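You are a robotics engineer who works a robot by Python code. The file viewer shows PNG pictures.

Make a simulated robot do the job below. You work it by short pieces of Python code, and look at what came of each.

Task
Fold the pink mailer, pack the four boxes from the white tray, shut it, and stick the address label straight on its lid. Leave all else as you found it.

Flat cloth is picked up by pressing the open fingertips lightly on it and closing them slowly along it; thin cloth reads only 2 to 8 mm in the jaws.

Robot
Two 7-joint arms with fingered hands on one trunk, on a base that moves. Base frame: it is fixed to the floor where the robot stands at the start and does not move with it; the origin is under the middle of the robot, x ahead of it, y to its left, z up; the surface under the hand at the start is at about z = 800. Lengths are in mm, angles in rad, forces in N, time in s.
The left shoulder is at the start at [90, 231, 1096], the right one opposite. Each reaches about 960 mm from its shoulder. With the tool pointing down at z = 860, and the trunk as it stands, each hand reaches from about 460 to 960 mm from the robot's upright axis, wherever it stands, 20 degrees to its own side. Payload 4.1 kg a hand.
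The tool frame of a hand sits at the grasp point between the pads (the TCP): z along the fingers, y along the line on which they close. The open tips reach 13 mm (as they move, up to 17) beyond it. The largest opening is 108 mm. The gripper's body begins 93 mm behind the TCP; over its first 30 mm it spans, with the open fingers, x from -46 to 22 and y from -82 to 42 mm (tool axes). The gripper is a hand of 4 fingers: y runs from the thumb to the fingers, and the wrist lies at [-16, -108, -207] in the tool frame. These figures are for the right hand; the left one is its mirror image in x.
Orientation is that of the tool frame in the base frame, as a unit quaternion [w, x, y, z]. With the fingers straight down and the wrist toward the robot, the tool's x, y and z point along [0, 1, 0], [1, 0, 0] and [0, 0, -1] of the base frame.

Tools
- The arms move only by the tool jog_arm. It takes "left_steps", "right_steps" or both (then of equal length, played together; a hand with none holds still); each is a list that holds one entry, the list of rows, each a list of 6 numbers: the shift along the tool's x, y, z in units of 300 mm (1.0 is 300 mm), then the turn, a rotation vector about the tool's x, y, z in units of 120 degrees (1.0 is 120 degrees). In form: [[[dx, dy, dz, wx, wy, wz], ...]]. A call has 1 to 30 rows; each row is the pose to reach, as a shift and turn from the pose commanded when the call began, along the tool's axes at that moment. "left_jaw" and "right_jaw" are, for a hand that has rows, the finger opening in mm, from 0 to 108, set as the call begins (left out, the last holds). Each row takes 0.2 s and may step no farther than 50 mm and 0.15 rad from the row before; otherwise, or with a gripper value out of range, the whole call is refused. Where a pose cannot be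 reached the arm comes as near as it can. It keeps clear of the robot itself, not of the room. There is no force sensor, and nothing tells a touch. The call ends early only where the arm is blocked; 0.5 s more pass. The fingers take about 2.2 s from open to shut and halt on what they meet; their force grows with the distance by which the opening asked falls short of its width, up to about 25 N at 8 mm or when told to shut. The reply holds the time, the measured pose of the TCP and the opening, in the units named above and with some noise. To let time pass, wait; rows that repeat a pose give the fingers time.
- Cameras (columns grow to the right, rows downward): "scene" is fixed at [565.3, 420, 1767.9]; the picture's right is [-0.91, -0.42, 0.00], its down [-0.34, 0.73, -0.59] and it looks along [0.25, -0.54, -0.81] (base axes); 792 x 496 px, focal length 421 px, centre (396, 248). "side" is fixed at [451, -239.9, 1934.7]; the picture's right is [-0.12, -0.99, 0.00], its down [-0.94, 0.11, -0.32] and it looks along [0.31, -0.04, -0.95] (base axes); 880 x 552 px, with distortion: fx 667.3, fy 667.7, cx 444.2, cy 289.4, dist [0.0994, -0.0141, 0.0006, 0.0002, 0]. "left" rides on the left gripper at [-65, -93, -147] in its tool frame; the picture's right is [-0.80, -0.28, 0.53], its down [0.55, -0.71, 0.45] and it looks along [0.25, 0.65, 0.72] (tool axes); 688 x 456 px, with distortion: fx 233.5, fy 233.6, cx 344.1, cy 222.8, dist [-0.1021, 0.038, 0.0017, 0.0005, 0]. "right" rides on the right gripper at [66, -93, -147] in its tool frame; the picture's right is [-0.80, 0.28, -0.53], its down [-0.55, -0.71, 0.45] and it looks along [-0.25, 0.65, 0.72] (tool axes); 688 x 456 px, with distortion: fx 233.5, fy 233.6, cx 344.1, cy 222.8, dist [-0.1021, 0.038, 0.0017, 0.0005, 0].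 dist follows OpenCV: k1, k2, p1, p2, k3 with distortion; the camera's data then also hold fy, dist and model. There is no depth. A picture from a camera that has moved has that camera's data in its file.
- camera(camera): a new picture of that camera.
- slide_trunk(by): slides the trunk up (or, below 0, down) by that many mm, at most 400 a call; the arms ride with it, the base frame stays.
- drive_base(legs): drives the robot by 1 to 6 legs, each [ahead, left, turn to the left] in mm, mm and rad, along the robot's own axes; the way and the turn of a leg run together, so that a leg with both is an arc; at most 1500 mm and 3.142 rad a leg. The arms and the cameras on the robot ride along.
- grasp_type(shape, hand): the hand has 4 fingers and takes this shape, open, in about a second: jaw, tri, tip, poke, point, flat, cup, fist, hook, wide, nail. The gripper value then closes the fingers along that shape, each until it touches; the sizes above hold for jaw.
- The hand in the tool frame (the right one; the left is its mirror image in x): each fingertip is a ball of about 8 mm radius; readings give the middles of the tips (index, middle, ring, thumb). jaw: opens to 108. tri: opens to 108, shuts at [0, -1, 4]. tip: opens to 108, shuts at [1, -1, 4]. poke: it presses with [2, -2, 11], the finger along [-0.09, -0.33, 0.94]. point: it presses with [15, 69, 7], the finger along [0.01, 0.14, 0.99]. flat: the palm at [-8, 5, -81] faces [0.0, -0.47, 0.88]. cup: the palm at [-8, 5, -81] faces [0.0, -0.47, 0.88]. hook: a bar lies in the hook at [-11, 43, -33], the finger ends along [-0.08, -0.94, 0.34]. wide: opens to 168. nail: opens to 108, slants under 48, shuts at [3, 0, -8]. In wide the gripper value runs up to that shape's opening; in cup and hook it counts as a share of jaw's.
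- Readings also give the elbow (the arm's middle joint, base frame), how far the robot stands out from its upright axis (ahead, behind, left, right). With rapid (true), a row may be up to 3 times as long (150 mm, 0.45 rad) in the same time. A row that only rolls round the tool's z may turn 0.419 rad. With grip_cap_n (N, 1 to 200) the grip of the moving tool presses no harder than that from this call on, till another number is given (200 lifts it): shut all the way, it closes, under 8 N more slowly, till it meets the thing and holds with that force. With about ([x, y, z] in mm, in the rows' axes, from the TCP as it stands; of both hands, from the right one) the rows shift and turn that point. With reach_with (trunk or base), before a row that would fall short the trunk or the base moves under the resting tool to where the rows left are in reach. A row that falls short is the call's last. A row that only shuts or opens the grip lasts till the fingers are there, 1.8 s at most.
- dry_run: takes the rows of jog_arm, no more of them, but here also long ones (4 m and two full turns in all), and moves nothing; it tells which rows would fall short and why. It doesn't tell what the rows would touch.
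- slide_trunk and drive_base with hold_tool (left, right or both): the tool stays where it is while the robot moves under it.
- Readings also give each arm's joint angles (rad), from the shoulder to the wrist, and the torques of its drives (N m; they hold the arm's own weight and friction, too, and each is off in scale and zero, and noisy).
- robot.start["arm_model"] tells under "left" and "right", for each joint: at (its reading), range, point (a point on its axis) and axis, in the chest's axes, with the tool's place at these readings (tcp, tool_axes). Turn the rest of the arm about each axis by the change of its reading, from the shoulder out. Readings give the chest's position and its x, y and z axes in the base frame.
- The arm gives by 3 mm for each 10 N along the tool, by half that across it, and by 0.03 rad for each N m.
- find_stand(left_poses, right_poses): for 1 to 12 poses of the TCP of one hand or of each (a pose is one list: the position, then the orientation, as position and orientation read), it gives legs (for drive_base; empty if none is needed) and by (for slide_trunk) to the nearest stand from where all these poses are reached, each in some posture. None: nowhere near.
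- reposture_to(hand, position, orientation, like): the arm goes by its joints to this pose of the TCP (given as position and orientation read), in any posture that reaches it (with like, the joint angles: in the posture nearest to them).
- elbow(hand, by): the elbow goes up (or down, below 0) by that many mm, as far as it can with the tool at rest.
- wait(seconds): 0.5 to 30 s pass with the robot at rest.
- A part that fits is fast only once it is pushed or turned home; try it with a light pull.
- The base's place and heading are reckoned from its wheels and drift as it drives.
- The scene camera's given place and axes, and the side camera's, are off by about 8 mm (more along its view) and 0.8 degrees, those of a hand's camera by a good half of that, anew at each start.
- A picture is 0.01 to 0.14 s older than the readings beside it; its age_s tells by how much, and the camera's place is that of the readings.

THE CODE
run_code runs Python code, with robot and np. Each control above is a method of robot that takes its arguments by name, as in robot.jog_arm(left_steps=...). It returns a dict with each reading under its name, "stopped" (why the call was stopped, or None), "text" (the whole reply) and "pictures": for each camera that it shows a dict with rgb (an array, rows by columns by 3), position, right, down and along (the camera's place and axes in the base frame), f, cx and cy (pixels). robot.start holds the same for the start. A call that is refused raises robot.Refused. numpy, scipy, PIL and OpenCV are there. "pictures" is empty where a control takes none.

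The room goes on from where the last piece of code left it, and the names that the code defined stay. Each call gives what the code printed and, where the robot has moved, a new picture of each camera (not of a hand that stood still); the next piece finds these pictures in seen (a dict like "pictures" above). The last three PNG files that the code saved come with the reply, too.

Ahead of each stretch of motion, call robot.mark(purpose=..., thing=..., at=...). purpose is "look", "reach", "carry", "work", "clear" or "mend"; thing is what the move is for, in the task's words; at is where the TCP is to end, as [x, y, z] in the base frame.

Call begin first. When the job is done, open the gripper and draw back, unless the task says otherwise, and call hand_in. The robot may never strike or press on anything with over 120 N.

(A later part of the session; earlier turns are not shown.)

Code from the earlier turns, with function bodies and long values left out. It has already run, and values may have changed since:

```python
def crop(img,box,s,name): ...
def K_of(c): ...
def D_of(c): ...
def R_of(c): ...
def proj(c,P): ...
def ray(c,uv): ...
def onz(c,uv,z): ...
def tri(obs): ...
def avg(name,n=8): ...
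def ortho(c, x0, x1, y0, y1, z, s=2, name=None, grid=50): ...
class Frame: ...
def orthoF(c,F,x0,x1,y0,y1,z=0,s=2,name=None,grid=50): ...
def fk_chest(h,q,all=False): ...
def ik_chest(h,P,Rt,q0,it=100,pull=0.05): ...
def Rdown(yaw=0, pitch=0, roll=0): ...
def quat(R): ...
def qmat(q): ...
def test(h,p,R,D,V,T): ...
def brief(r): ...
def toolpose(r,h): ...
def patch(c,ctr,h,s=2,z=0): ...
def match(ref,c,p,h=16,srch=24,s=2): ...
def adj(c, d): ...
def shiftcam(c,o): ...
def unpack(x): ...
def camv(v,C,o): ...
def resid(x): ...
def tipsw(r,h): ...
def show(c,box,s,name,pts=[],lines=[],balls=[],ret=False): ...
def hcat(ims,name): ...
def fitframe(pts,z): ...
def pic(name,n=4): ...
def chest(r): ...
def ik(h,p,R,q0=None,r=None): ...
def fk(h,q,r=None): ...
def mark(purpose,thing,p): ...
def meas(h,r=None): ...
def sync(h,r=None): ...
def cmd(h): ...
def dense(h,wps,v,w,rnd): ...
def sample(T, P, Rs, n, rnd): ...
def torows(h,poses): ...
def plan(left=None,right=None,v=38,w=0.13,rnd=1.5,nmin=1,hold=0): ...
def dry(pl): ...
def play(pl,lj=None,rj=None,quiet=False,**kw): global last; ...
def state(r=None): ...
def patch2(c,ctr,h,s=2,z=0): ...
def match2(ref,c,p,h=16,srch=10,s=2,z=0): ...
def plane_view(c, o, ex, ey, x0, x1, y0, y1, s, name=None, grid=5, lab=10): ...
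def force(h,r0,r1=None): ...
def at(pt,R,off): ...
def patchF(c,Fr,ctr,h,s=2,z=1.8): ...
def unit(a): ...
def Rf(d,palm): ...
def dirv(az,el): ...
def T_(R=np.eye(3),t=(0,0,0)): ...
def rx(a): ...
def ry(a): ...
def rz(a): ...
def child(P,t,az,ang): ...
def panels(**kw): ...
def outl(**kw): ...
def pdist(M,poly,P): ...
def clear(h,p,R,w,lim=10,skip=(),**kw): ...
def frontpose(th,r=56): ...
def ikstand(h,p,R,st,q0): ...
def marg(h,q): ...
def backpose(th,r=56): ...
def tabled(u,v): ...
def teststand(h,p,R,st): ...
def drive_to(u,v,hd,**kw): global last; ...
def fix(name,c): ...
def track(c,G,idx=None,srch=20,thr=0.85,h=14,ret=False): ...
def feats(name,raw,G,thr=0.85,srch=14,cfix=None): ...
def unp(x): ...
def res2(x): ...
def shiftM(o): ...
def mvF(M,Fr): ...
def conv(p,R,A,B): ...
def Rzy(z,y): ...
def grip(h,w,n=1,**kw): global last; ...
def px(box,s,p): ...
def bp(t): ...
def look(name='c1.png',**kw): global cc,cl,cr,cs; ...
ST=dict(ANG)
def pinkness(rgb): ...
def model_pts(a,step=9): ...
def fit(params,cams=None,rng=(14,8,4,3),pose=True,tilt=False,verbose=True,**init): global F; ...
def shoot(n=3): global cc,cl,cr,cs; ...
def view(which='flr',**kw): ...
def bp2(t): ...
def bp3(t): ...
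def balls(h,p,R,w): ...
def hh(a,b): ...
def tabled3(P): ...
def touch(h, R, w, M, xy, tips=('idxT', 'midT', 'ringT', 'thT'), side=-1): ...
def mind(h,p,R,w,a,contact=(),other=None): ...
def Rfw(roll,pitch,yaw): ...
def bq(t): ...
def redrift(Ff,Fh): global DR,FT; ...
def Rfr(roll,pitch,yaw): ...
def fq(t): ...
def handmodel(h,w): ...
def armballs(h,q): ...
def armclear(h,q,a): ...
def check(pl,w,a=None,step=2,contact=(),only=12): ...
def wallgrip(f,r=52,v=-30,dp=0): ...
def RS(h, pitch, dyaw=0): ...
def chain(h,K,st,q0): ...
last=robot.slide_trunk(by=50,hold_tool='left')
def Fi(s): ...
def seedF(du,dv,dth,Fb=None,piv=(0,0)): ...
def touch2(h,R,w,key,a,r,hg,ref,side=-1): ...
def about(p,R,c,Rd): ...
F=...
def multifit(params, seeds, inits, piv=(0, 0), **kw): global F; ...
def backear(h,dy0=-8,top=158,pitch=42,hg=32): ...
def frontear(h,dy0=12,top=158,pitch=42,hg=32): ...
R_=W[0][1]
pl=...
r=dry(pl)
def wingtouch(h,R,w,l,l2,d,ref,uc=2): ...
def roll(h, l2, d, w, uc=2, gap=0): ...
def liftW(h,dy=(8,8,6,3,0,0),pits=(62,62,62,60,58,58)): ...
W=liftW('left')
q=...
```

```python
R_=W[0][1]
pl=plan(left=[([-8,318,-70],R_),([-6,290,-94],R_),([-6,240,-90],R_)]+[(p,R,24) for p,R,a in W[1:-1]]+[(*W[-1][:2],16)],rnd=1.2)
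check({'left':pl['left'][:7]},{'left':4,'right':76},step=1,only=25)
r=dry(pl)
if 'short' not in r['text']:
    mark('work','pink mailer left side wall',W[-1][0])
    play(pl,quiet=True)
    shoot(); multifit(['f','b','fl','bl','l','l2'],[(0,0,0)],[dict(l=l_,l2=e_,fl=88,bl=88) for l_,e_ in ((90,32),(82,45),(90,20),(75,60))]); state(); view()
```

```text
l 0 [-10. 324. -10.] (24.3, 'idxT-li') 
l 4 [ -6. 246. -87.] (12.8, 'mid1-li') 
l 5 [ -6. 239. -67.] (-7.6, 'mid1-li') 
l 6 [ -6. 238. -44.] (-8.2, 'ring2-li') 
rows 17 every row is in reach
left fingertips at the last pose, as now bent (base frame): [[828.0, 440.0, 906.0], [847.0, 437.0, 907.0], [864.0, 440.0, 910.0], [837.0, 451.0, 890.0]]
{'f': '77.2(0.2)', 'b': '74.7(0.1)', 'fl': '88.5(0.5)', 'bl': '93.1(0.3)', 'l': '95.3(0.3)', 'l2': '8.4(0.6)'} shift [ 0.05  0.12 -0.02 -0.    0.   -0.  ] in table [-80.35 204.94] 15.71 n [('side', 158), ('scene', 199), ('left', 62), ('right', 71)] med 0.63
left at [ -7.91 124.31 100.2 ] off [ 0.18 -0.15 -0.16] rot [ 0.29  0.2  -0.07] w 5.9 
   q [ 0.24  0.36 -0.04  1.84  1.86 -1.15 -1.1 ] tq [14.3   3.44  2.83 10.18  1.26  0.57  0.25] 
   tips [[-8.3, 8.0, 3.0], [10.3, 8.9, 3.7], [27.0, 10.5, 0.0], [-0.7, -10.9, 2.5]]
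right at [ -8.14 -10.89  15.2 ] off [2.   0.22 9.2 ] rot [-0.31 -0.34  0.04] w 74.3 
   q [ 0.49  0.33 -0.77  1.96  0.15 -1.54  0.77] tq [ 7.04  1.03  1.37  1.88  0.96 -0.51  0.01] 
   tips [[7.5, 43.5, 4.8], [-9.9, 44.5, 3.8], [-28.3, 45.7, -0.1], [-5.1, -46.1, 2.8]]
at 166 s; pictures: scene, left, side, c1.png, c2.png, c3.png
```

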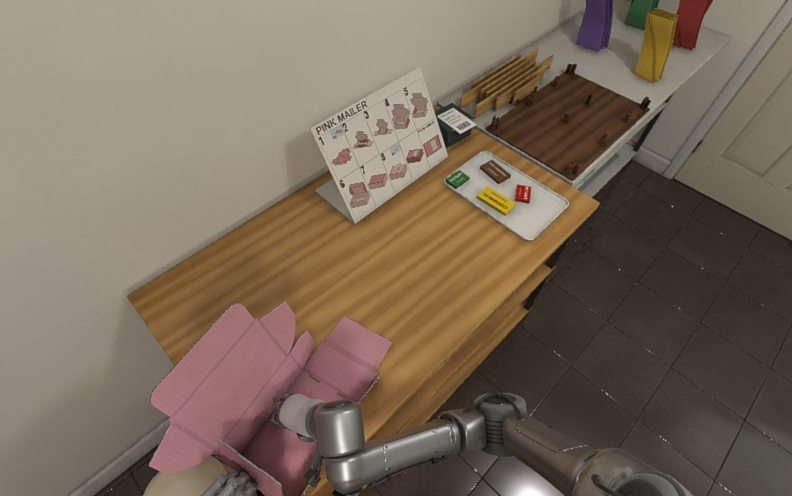

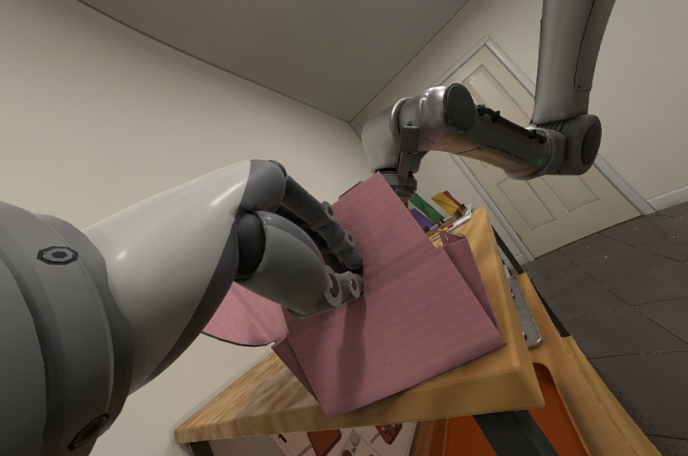

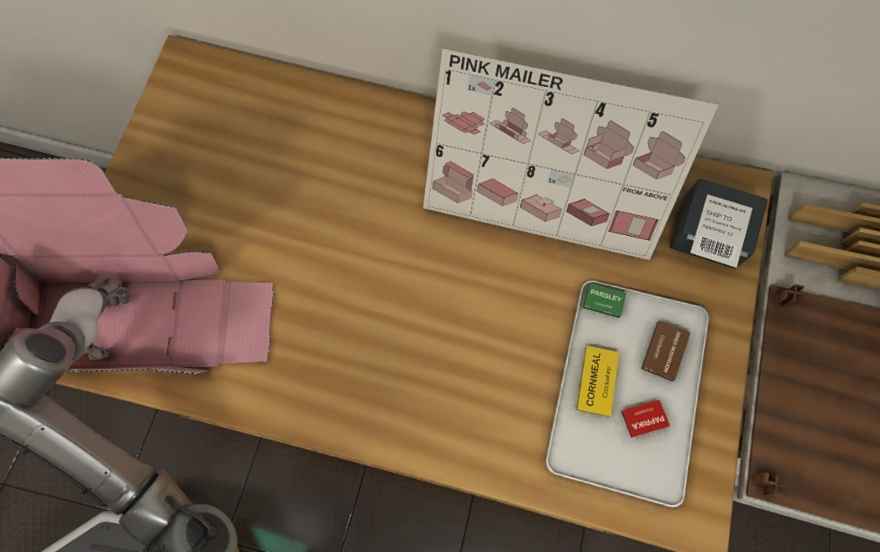

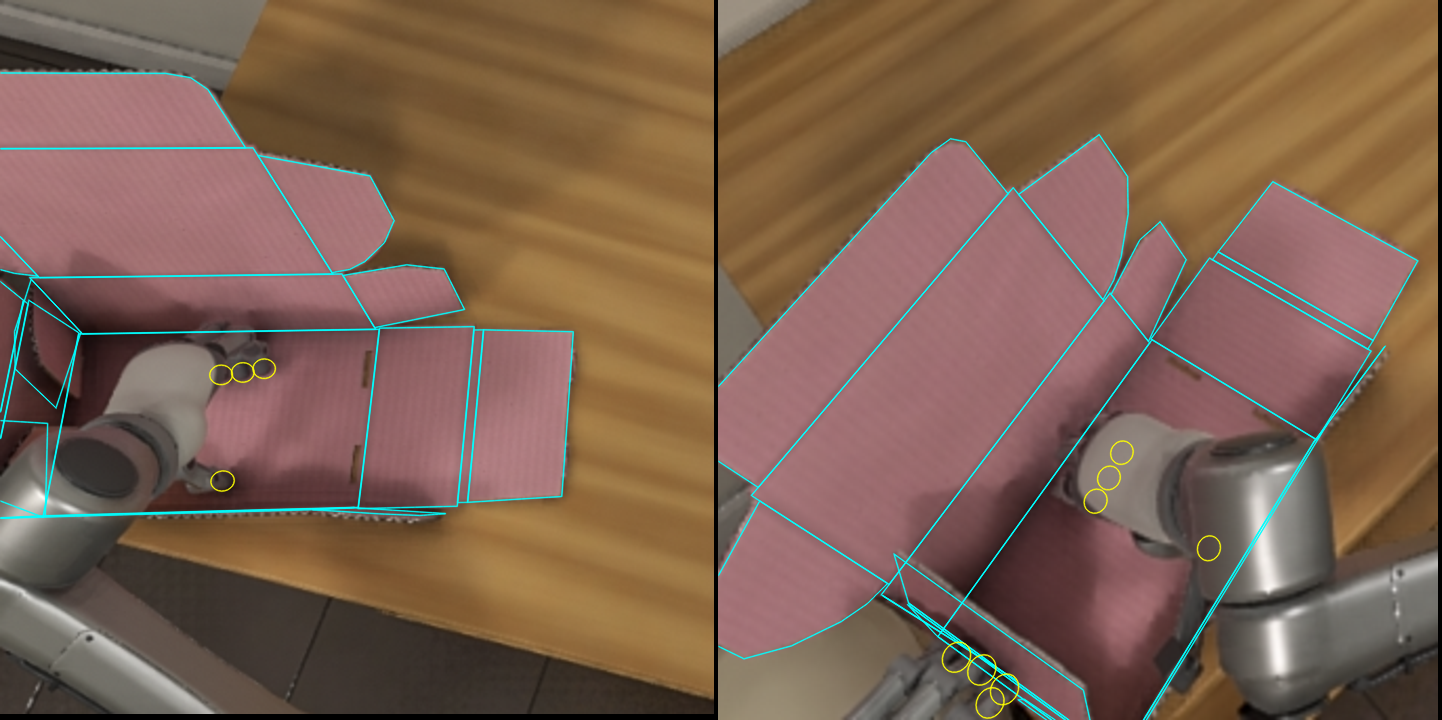

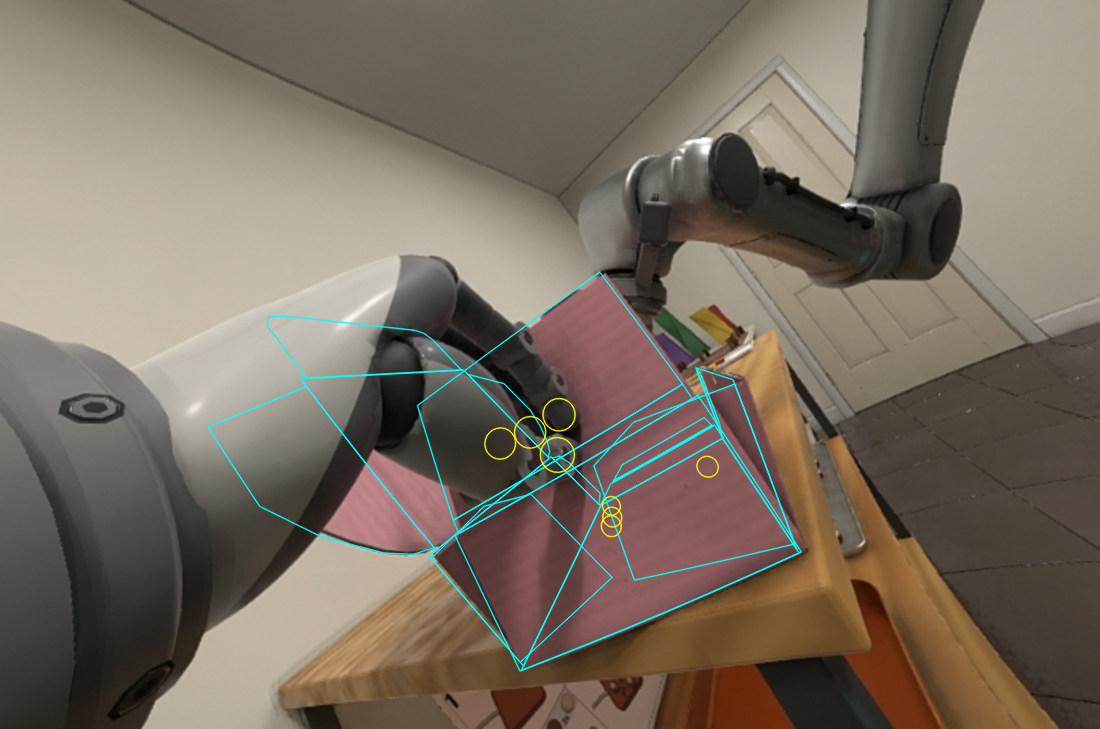

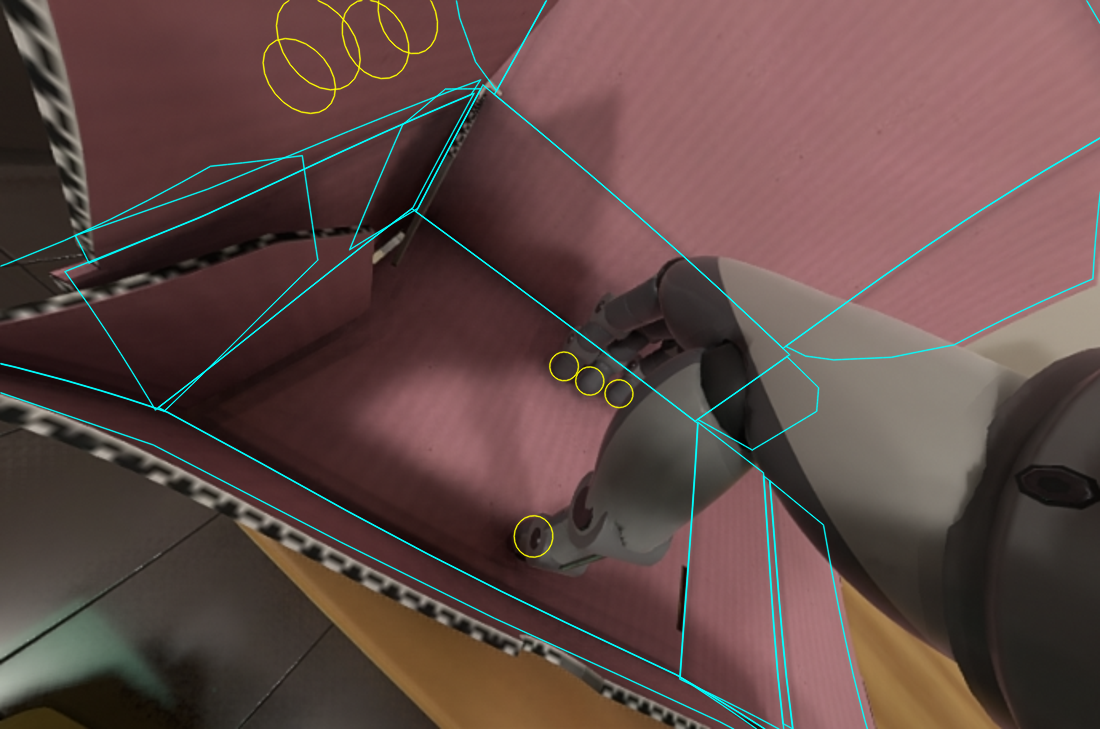

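```python
def roll(h,l2,d,w,uc=2,gap=0,pmax=62,l=90):
    s=1 if h=='left' else -1; best=None
    for pit in np.arange(pmax,-12,-0.5):
        R=RS(h,pit); p,a=wingtouch(h,R,w,l,l2,d,'midT',uc); P,r_,n=balls(h,p,R,w); i=n.index('thT')
        e=s*P[i,1]-(7+3.5*np.clip(pit/50,0,1))-121-gap
        best=(e,p,R,a,pit,P[i])
        if e>=0: break
    return best
seq=[(30,21,10),(32,25,20),(36,30,30),(42,36,40),(50,42,50),(59,47,60),(69,49,62),(80,50,62),(90,51,62),(96,52,62)]
rows=[]
for l2,d,w in seq:
    e,p,R,a,pit,th=roll('left',l2,d,w,pmax=60); rows.append((p,R))
    print(l2,round(e,1),p.round(),pit,'thumb',th.round(),hh(balls('left',p,R,w),balls('right',*meas('right'),76)),clear('right',*meas('right'),76,lim=25,skip=('base','f','b'),**dict(a,l=98)))
pl={'left':rows}; r=dry(pl)
```

```text
30 0.1 [ -8. 126. 101.] 54.0 thumb [ -8. 132.  89.] (89, 'idx2', 'cam') ['cam-li 19o', 'idxT-table 3']
32 0.1 [ -8. 125.  99.] 59.5 thumb [ -7. 132.  82.] (88, 'idx2', 'cam') ['cam-li 20o', 'idxT-table 3']
36 0.1 [ -8. 122.  98.] 59.5 thumb [ -6. 132.  77.] (85, 'idx2', 'cam') ['cam-li 22o', 'idxT-table 3']
42 0.3 [ -8. 119.  98.] 56.5 thumb [ -6. 132.  73.] (80, 'idx2', 'cam') ['idxT-table 3']
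50 0.0 [ -8. 113.  96.] 52.5 thumb [ -5. 132.  68.] (71, 'midT', 'palm') ['idxT-table 3']
59 0.5 [ -8. 109.  92.] 48.5 thumb [ -4. 132.  61.] (61, 'midT', 'palm') ['palm-li 23i', 'idxT-table 3']
69 0.0 [ -8. 104.  88.] 43.0 thumb [ -4. 131.  59.] (54, 'midT', 'palm') ['idx1-li 17i', 'idxT-table 3']
80 0.3 [ -8. 101.  83.] 36.5 thumb [ -4. 131.  57.] (48, 'mid2', 'palm') ['idx1-li 16i', 'idxT-table 3']
90 0.2 [-8. 99. 76.] 32.0 thumb [ -4. 130.  53.] (43, 'mid2', 'palm') ['idx1-li 17o', 'idxT-table 3']
96 0.1 [-8. 97. 72.] 29.5 thumb [ -4. 130.  50.] (40, 'mid2', 'palm') ['idx1-li 18o', 'idxT-table 3']
rows 10 every row is in reach
left fingertips at the last pose, as now bent (base frame): [[827.0, 413.0, 874.0], [845.0, 410.0, 874.0], [862.0, 410.0, 878.0], [835.0, 429.0, 865.0]]
at 166 s; pictures: scene, side
```

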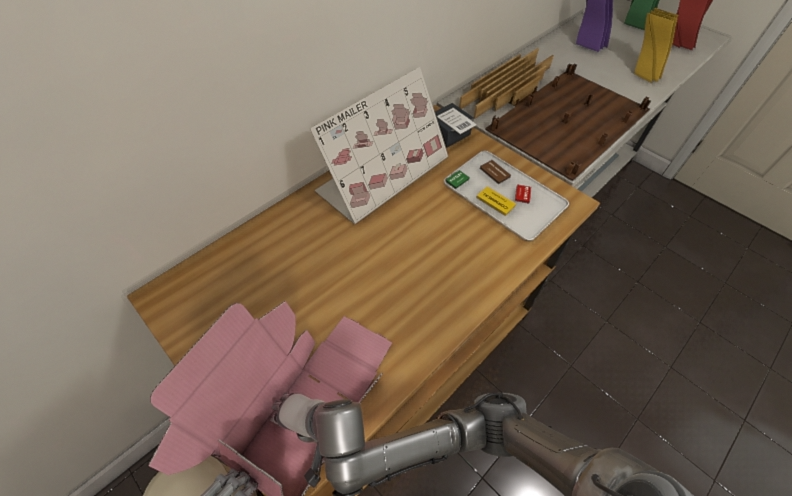

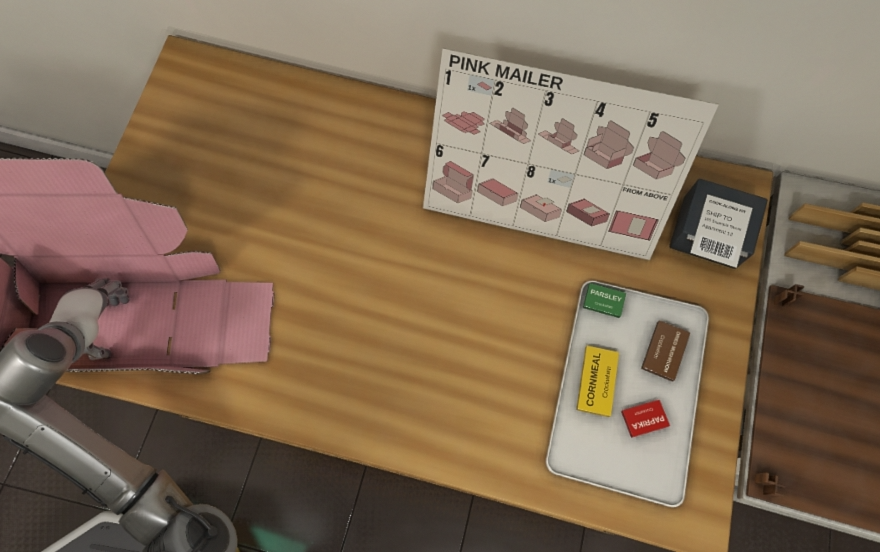

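```python
rows[0]=(wingtouch('left',RS('left',58.5),10,90,30,21,'midT')[0],RS('left',58.5))
mark('work','pink mailer left inner wall',rows[7][0])
play({'left':rows[:8]},lj=62,quiet=True)
shoot(); multifit(['f','b','fl','bl','l','l2'],[(0,0,0)],[dict(l=l_,l2=e_,fl=105,bl=105) for l_,e_ in ((90,80),(96,70),(102,60),(108,48))]); state(); view()
```

```text
{'f': '77.0(0.1)', 'b': '74.7(0.0)', 'fl': '96.9(0.9)', 'bl': '100.0(0.8)', 'l': '95.8(0.2)', 'l2': '67.8(0.4)'} shift [-0.49 -0.49  0.04 -0.    0.   -0.  ] in table [-80.69 204.34] 15.76 n [('side', 165), ('scene', 184), ('left', 132), ('right', 75)] med 0.7
left at [ -7.79 100.36  85.1 ] off [-0.36 -1.05  2.41] rot [-0.15 -0.1  -0.11] w 65.0 
   q [ 0.35  0.46 -0.27  1.97  1.49 -1.11 -0.75] tq [14.13  5.4   4.24  8.38 -0.11  0.47  0.18] 
   tips [[-7.9, 38.3, 5.5], [10.8, 43.4, 4.2], [26.4, 38.8, -0.3], [4.0, -39.6, 3.5]]
right at [ -7.75 -10.51  15.2 ] off [1.91 0.11 9.2 ] rot [-0.31 -0.34  0.04] w 74.4 
   q [ 0.49  0.33 -0.77  1.96  0.15 -1.54  0.77] tq [ 6.94  1.43  1.59  2.33  0.92 -0.61 -0.07] 
   tips [[7.5, 43.5, 4.8], [-9.9, 44.5, 3.8], [-28.3, 45.7, -0.1], [-5.1, -46.1, 2.8]]
at 168 s; pictures: scene, left, side, c1.png, c2.png, c3.png
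```

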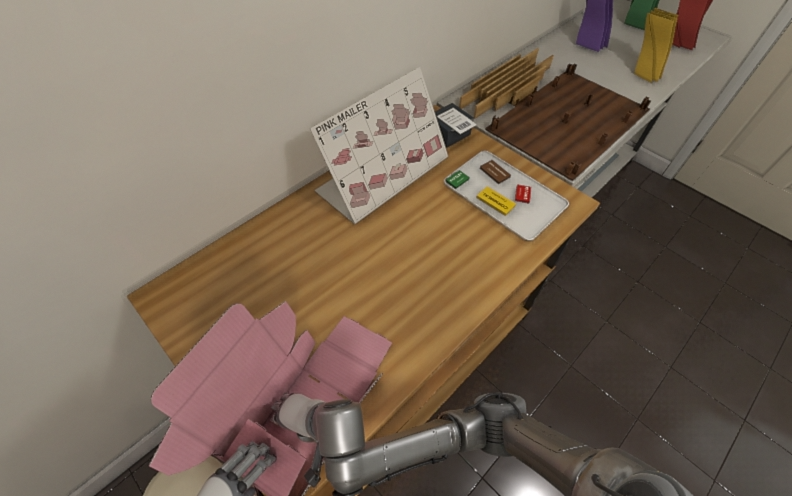

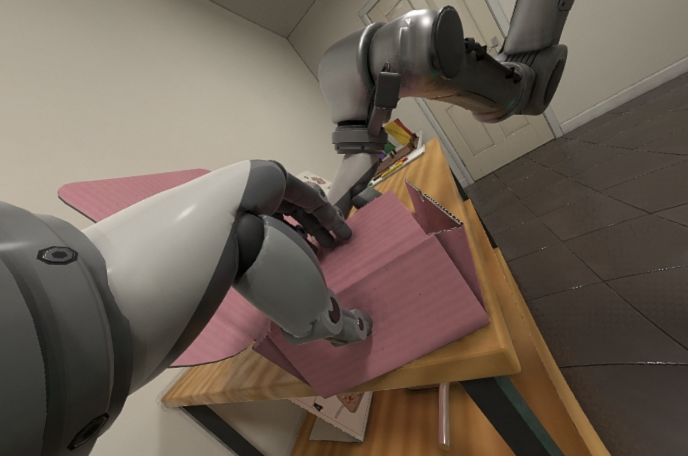

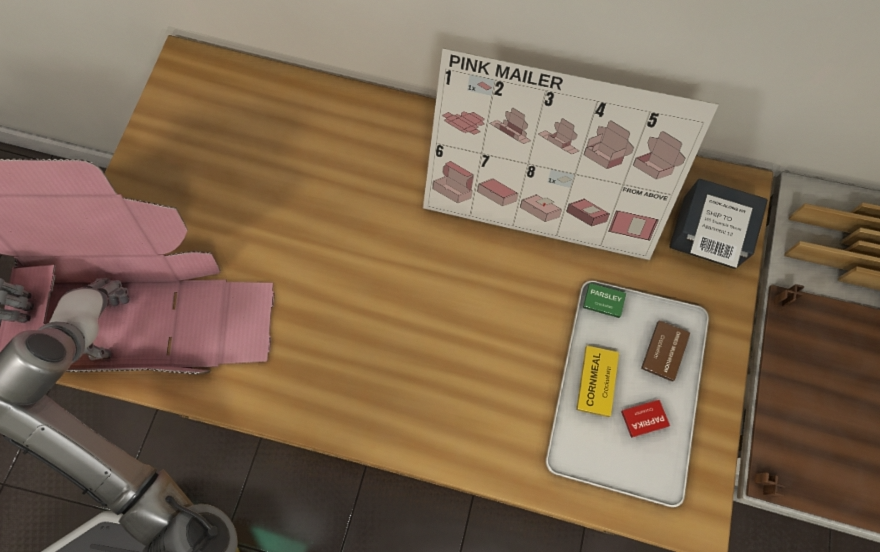

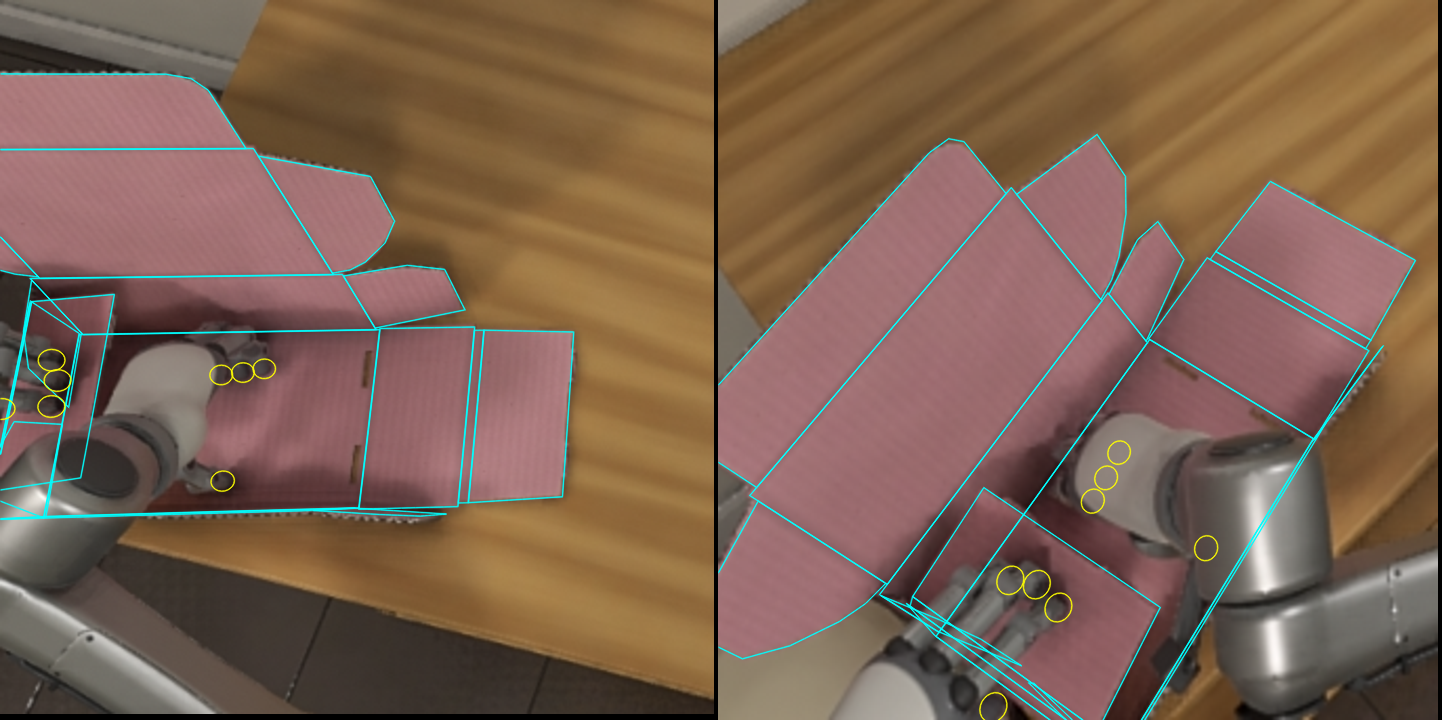

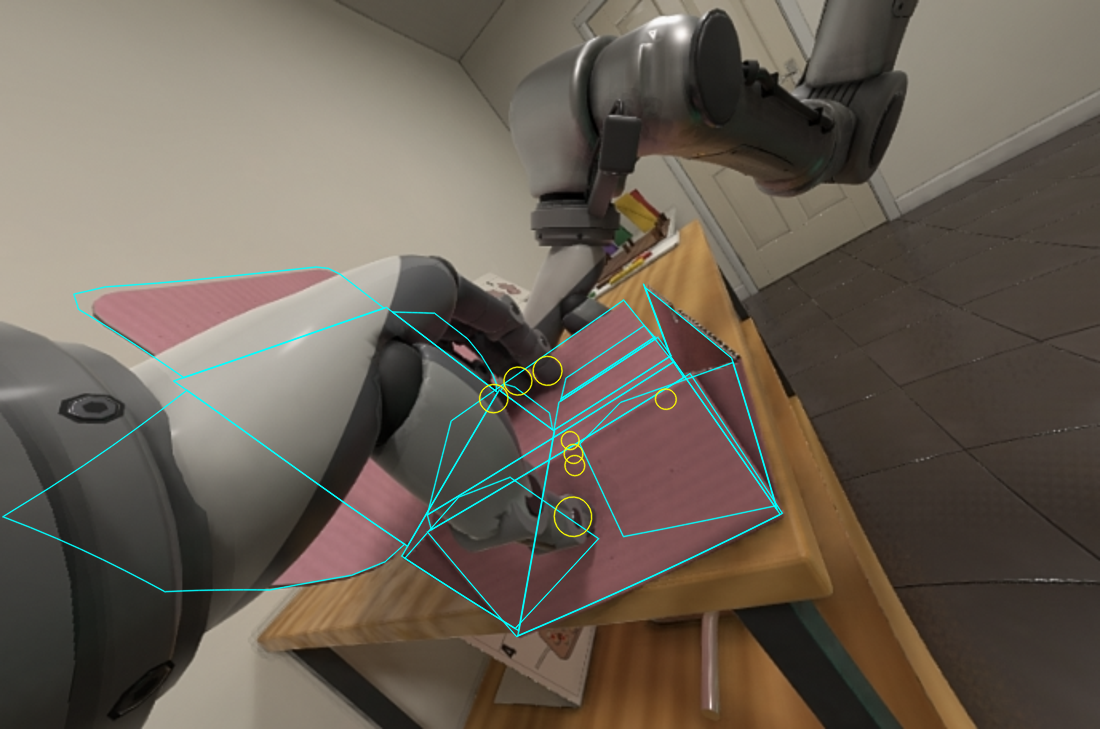

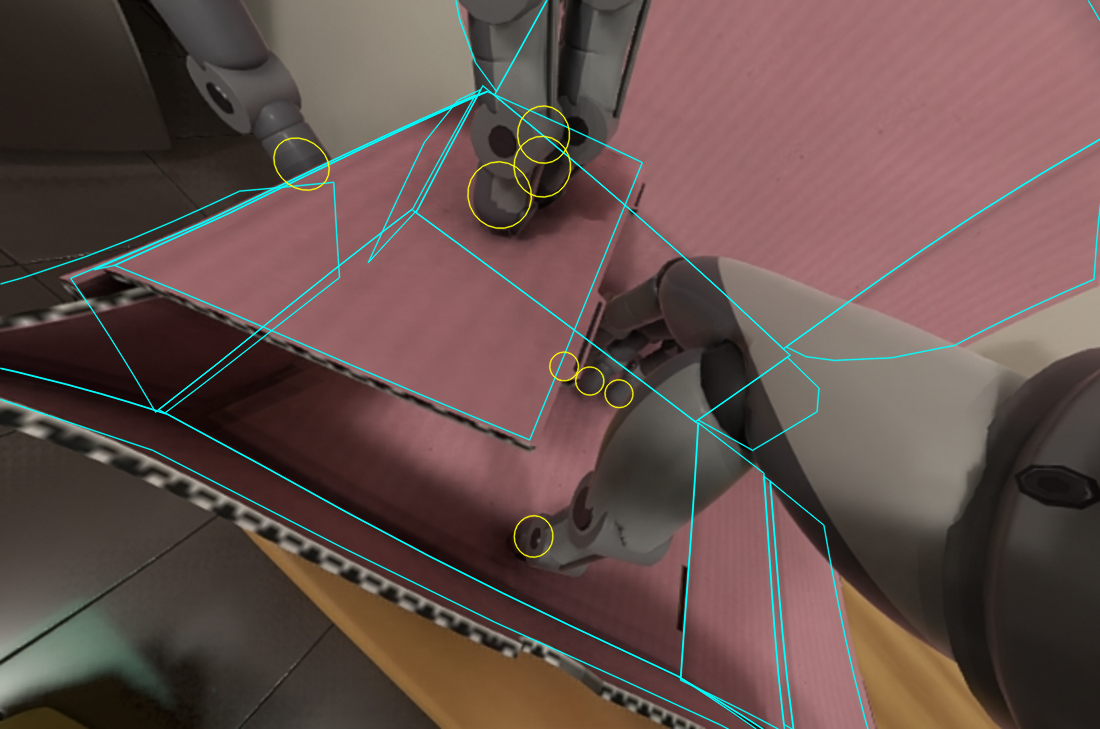

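```python
M=panels(**ST)['li'][0]; T=F.l(tipsw(last,'left')); print((np.linalg.inv(M)@np.c_[T,np.ones(4)].T).T.round(1))
def roll2(h,l,l2,d,pit,uc=2,pad=8):
    s=1 if h=='left' else -1; R=RS(h,pit)
    for w in np.arange(0,90,1.):
        p,a=wingtouch(h,R,w,l,l2,d,'midT',uc); P,r_,n=balls(h,p,R,w); i=n.index('thT')
        Mo=panels(**a)[h[0]][0]; e=-(P[i]-Mo[:3,3])@Mo[:3,2]-1-(7+3.5*np.clip(pit/50,0,1))
        if e>=0: break
    return p,R,a,w,P[i]
for l,l2,d,pit in((91,78,46,36),(88,90,47,35),(88,102,48,31),(89,114,49,26),(89,126,50,19),(90,138,50,12),(90,150,50,6),(90,160,50,2),(90,170,50,0),(90,178,50,0)):
    p,R,a,w,th=roll2('left',l,l2,d,pit); print(l2,p.round(),w,th.round(),hh(balls('left',p,R,w),balls('right',*meas('right'),76)),clear('left',p,R,w,lim=8,**dict(a,fl=90,bl=90)))
```

```text
[[ 44.3  15.8  -6.5   1. ]
 [ 48.7  -2.9  -9.5   1. ]
 [ 42.9 -18.5 -12.1   1. ]
 [-29.4   3.7  18.5   1. ]]
78 [ -8. 102.  85.] 57.0 [ -4. 130.  60.] (50, 'mid2', 'palm') ['thT-fl 7o', 'thT-l 2o', 'idxT-li 0o']
90 [ -8. 104.  77.] 59.0 [ -4. 133.  53.] (50, 'mid2', 'palm') ['thT-l 2o', 'idxT-li -0o']
102 [ -8. 102.  69.] 58.0 [ -4. 132.  47.] (47, 'mid2', 'palm') ['thT-fl 7o', 'thT-l 1o', 'idxT-li 0o']
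114 [ -8. 100.  61.] 55.0 [ -4. 131.  42.] (46, 'mid2', 'palm') ['thT-fl 6o', 'thT-l 1o', 'midT-li 0o']
126 [ -8. 100.  55.] 49.0 [ -5. 130.  41.] (45, 'mid1', 'palm') ['thT-fl 5o', 'thT-l 0o', 'midT-li -0o']
138 [ -8. 102.  49.] 42.0 [ -5. 130.  40.] (43, 'mid1', 'palm') ['thT-fl 4o', 'thT-l 0o', 'midT-li 0o']
150 [ -8. 104.  44.] 33.0 [ -6. 129.  38.] (44, 'ring1', 'idx1') ['thT-fl 3o', 'thT-l -1o', 'midT-li -0o']
160 [ -8. 108.  40.] 26.0 [ -7. 129.  36.] (47, 'ring1', 'idx1') ['thT-fl 3o', 'thT-l -0o', 'th2-ls 8o', 'midT-li 0o']
170 [ -8. 111.  36.] 18.0 [ -7. 129.  33.] (51, 'mid1', 'palm') ['thT-fl 3o', 'thT-l -1o', 'th2-ls 8o', 'midT-li -0o']
178 [ -8. 115.  33.] 11.0 [ -8. 129.  30.] (56, 'mid1', 'palm') ['thT-fl 2o', 'ringT-bl 7i', 'thT-l -1o', 'midT-li -0o']
at 168 s; pictures: none, as the robot has not moved
```

```python
rows=[]
for l,l2,d,pit in((93,73,46,36.5),(90,80,46,36),(88,88,47,35),(88,97,48,33),(88,106,48,30),(89,113,49,27),(89,117,49,25)):
    p,R,a,w,th=roll2('left',l,l2,d,pit); rows.append((p,R))
mark('work','pink mailer left inner wall',rows[-1][0])
play({'left':rows},lj=56,quiet=True)
shoot(); multifit(['f','b','l','l2'],[(0,0,0)],[dict(l=l_,l2=e_,fl=92,bl=92,f=f_,b=f_) for f_ in(76,84) for l_,e_ in ((90,115),(88,105))]); state(); view()
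```

```text
{'f': '76.4(0.1)', 'b': '75.0(0.0)', 'l': '93.4(0.2)', 'l2': '90.0(0.4)'} shift [ 0.03  0.13 -0.05 -0.    0.   -0.  ] in table [-80.7  204.48] 15.71 n [('side', 160), ('scene', 190), ('left', 143), ('right', 80)] med 0.7
left at [ -7.28 103.19  76.1 ] off [ 0.84  3.29 17.37] rot [-2.43 -0.65  0.19] w 59.2 
   q [ 0.41  0.5  -0.35  1.99  1.35 -1.16 -0.62] tq [ 0.99  5.9  -6.59 -3.66 -2.3  -4.45 -0.15] 
   tips [[-9.8, 37.2, 5.2], [9.3, 37.2, 2.1], [27.5, 35.3, 0.3], [4.0, -36.9, 2.9]]
right at [-9.69 -9.51 14.9 ] off [-0.01  1.24  8.9 ] rot [-0.47 -0.35  0.12] w 74.2 
   q [ 0.49  0.33 -0.77  1.95  0.15 -1.53  0.77] tq [ 7.82 -1.23  1.17  3.27  1.26 -0.4   0.13] 
   tips [[7.9, 43.1, 4.2], [-9.9, 44.5, 3.8], [-28.3, 45.7, -0.1], [-5.1, -46.1, 2.8]]
at 170 s; pictures: scene, left, side, c1.png, c2.png, c3.png
```

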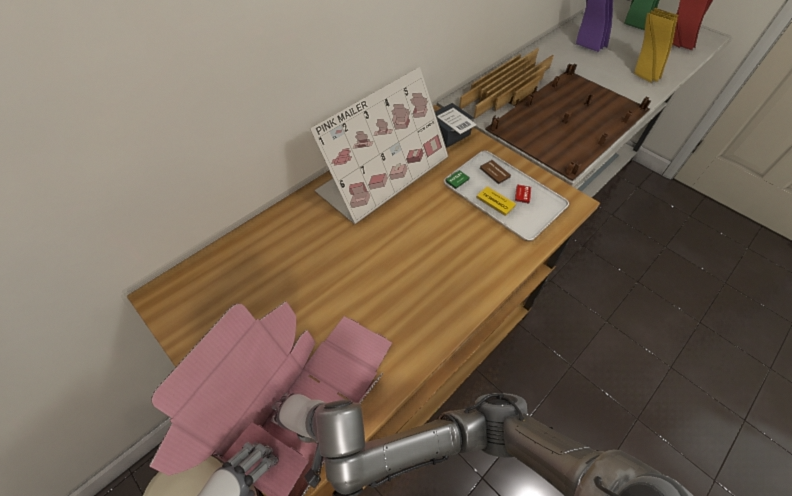

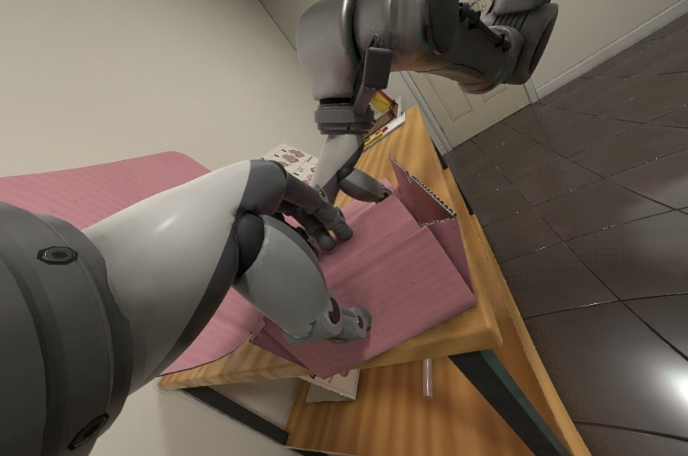

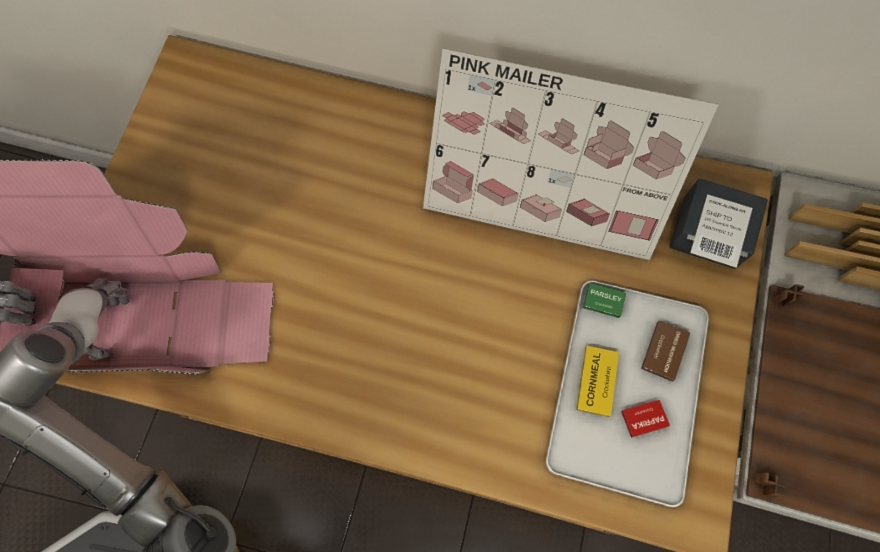

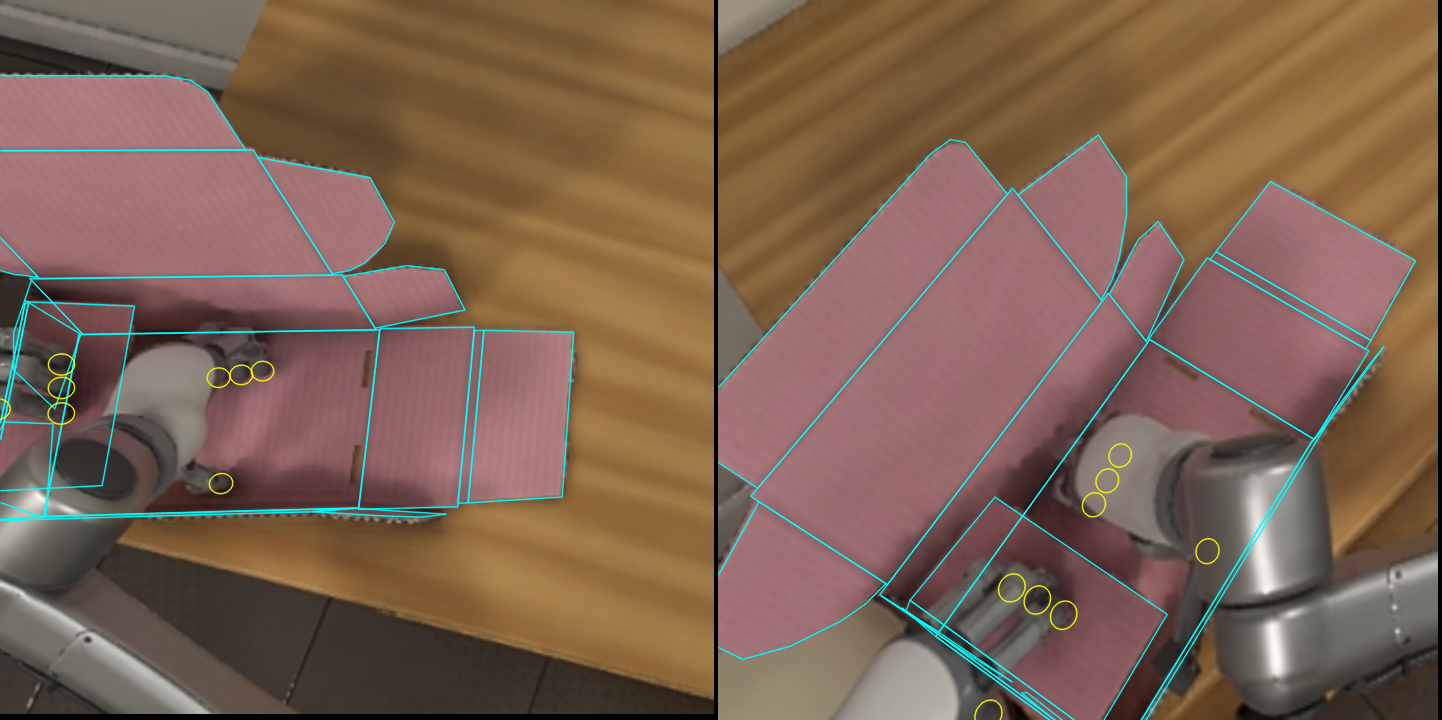

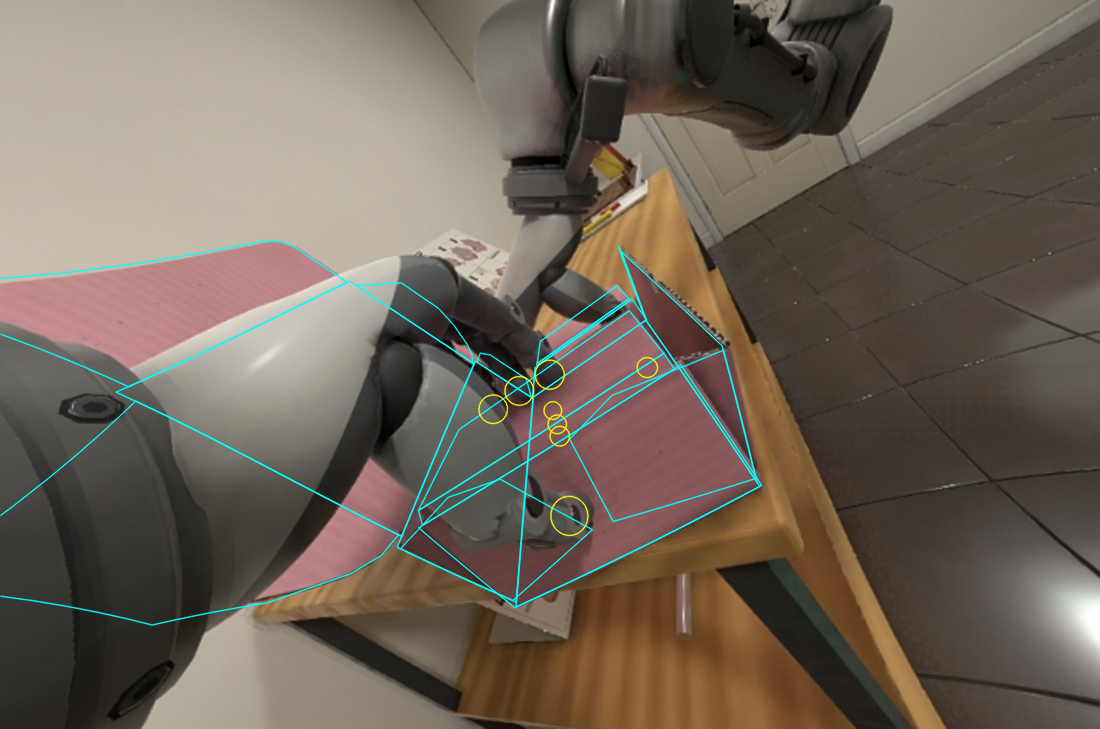

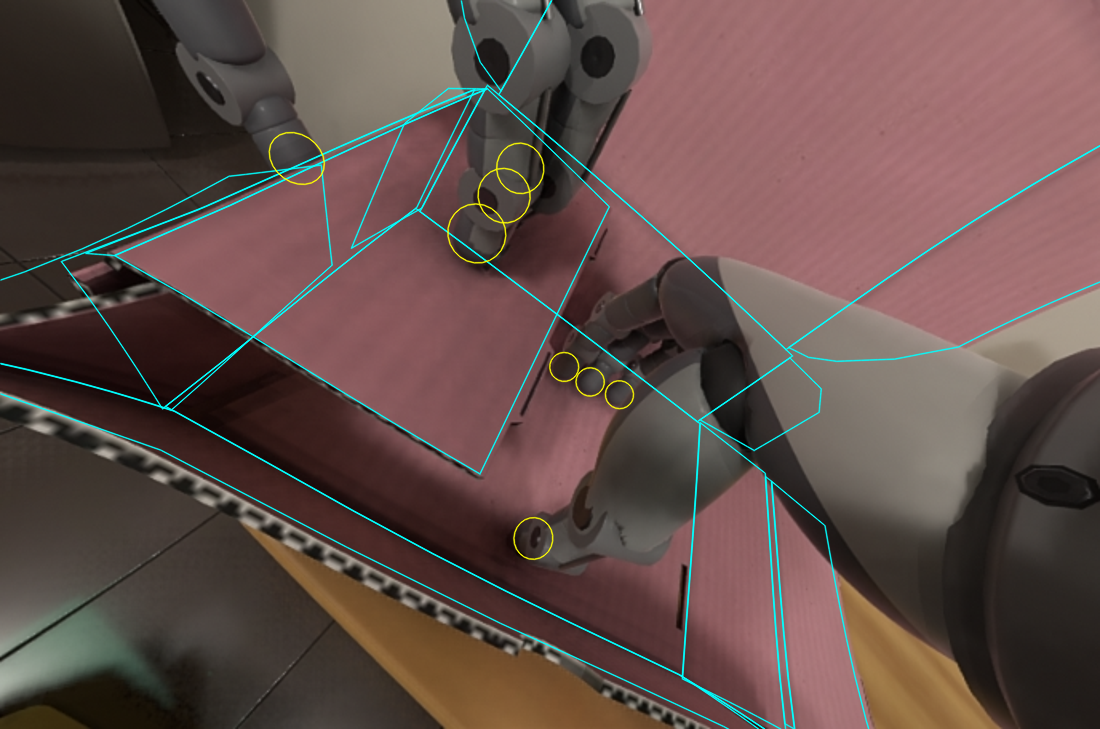

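```python
rows=[]
for l,l2,d,pit in((92,100,47,29),(91,88,47,33),(89,80,48,36),(87,77,48,37),(87,76,48,37.5)):
    p,R,a,w,th=roll2('left',l,l2,d,pit); rows.append((p,R)); print(p.round(),w)
mark('mend','pink mailer left inner wall',rows[-1][0])
play({'left':rows},lj=60,quiet=True)
shoot(); multifit(['f','b','l','l2'],[(0,0,0)],[dict(l=l_,l2=e_,fl=92,bl=92) for l_,e_ in ((90,75),(94,68),(87,78))]); state(); view()
```

```text
[-8. 97. 68.] 58.0
[ -8. 100.  77.] 59.0
[ -8. 103.  85.] 58.0
[ -8. 107.  89.] 56.0
[ -8. 107.  89.] 56.0
{'f': '76.7(0.1)', 'b': '75.0(0.0)', 'l': '87.8(0.2)', 'l2': '75.6(0.4)'} shift [ 0.04  0.22 -0.01 -0.    0.   -0.  ] in table [-80.71 204.7 ] 15.7 n [('side', 163), ('scene', 185), ('left', 129), ('right', 73)] med 0.7
left at [ -8.77 106.55  89.2 ] off [-0.72 -0.45 -0.14] rot [0.12 0.05 0.07] w 59.3 
   q [ 0.35  0.48 -0.26  1.98  1.51 -1.1  -0.75] tq [14.69  5.95  4.78  8.95  0.28  0.66  0.26] 
   tips [[-8.9, 36.0, 4.2], [9.4, 38.1, 3.4], [26.7, 38.8, 0.1], [3.4, -38.3, 3.1]]
right at [ -8.87 -10.36  13.4 ] off [0.86 0.62 7.4 ] rot [-0.39 -0.27  0.04] w 74.0 
   q [ 0.49  0.33 -0.77  1.96  0.15 -1.54  0.77] tq [ 7.11  1.81  1.45  2.47  0.83 -0.57 -0.08] 
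   tips [[8.8, 43.3, 3.7], [-9.9, 44.5, 3.8], [-28.3, 45.7, -0.1], [-5.1, -46.1, 2.8]]
at 172 s; pictures: scene, left, side, c1.png, c2.png, c3.png
```

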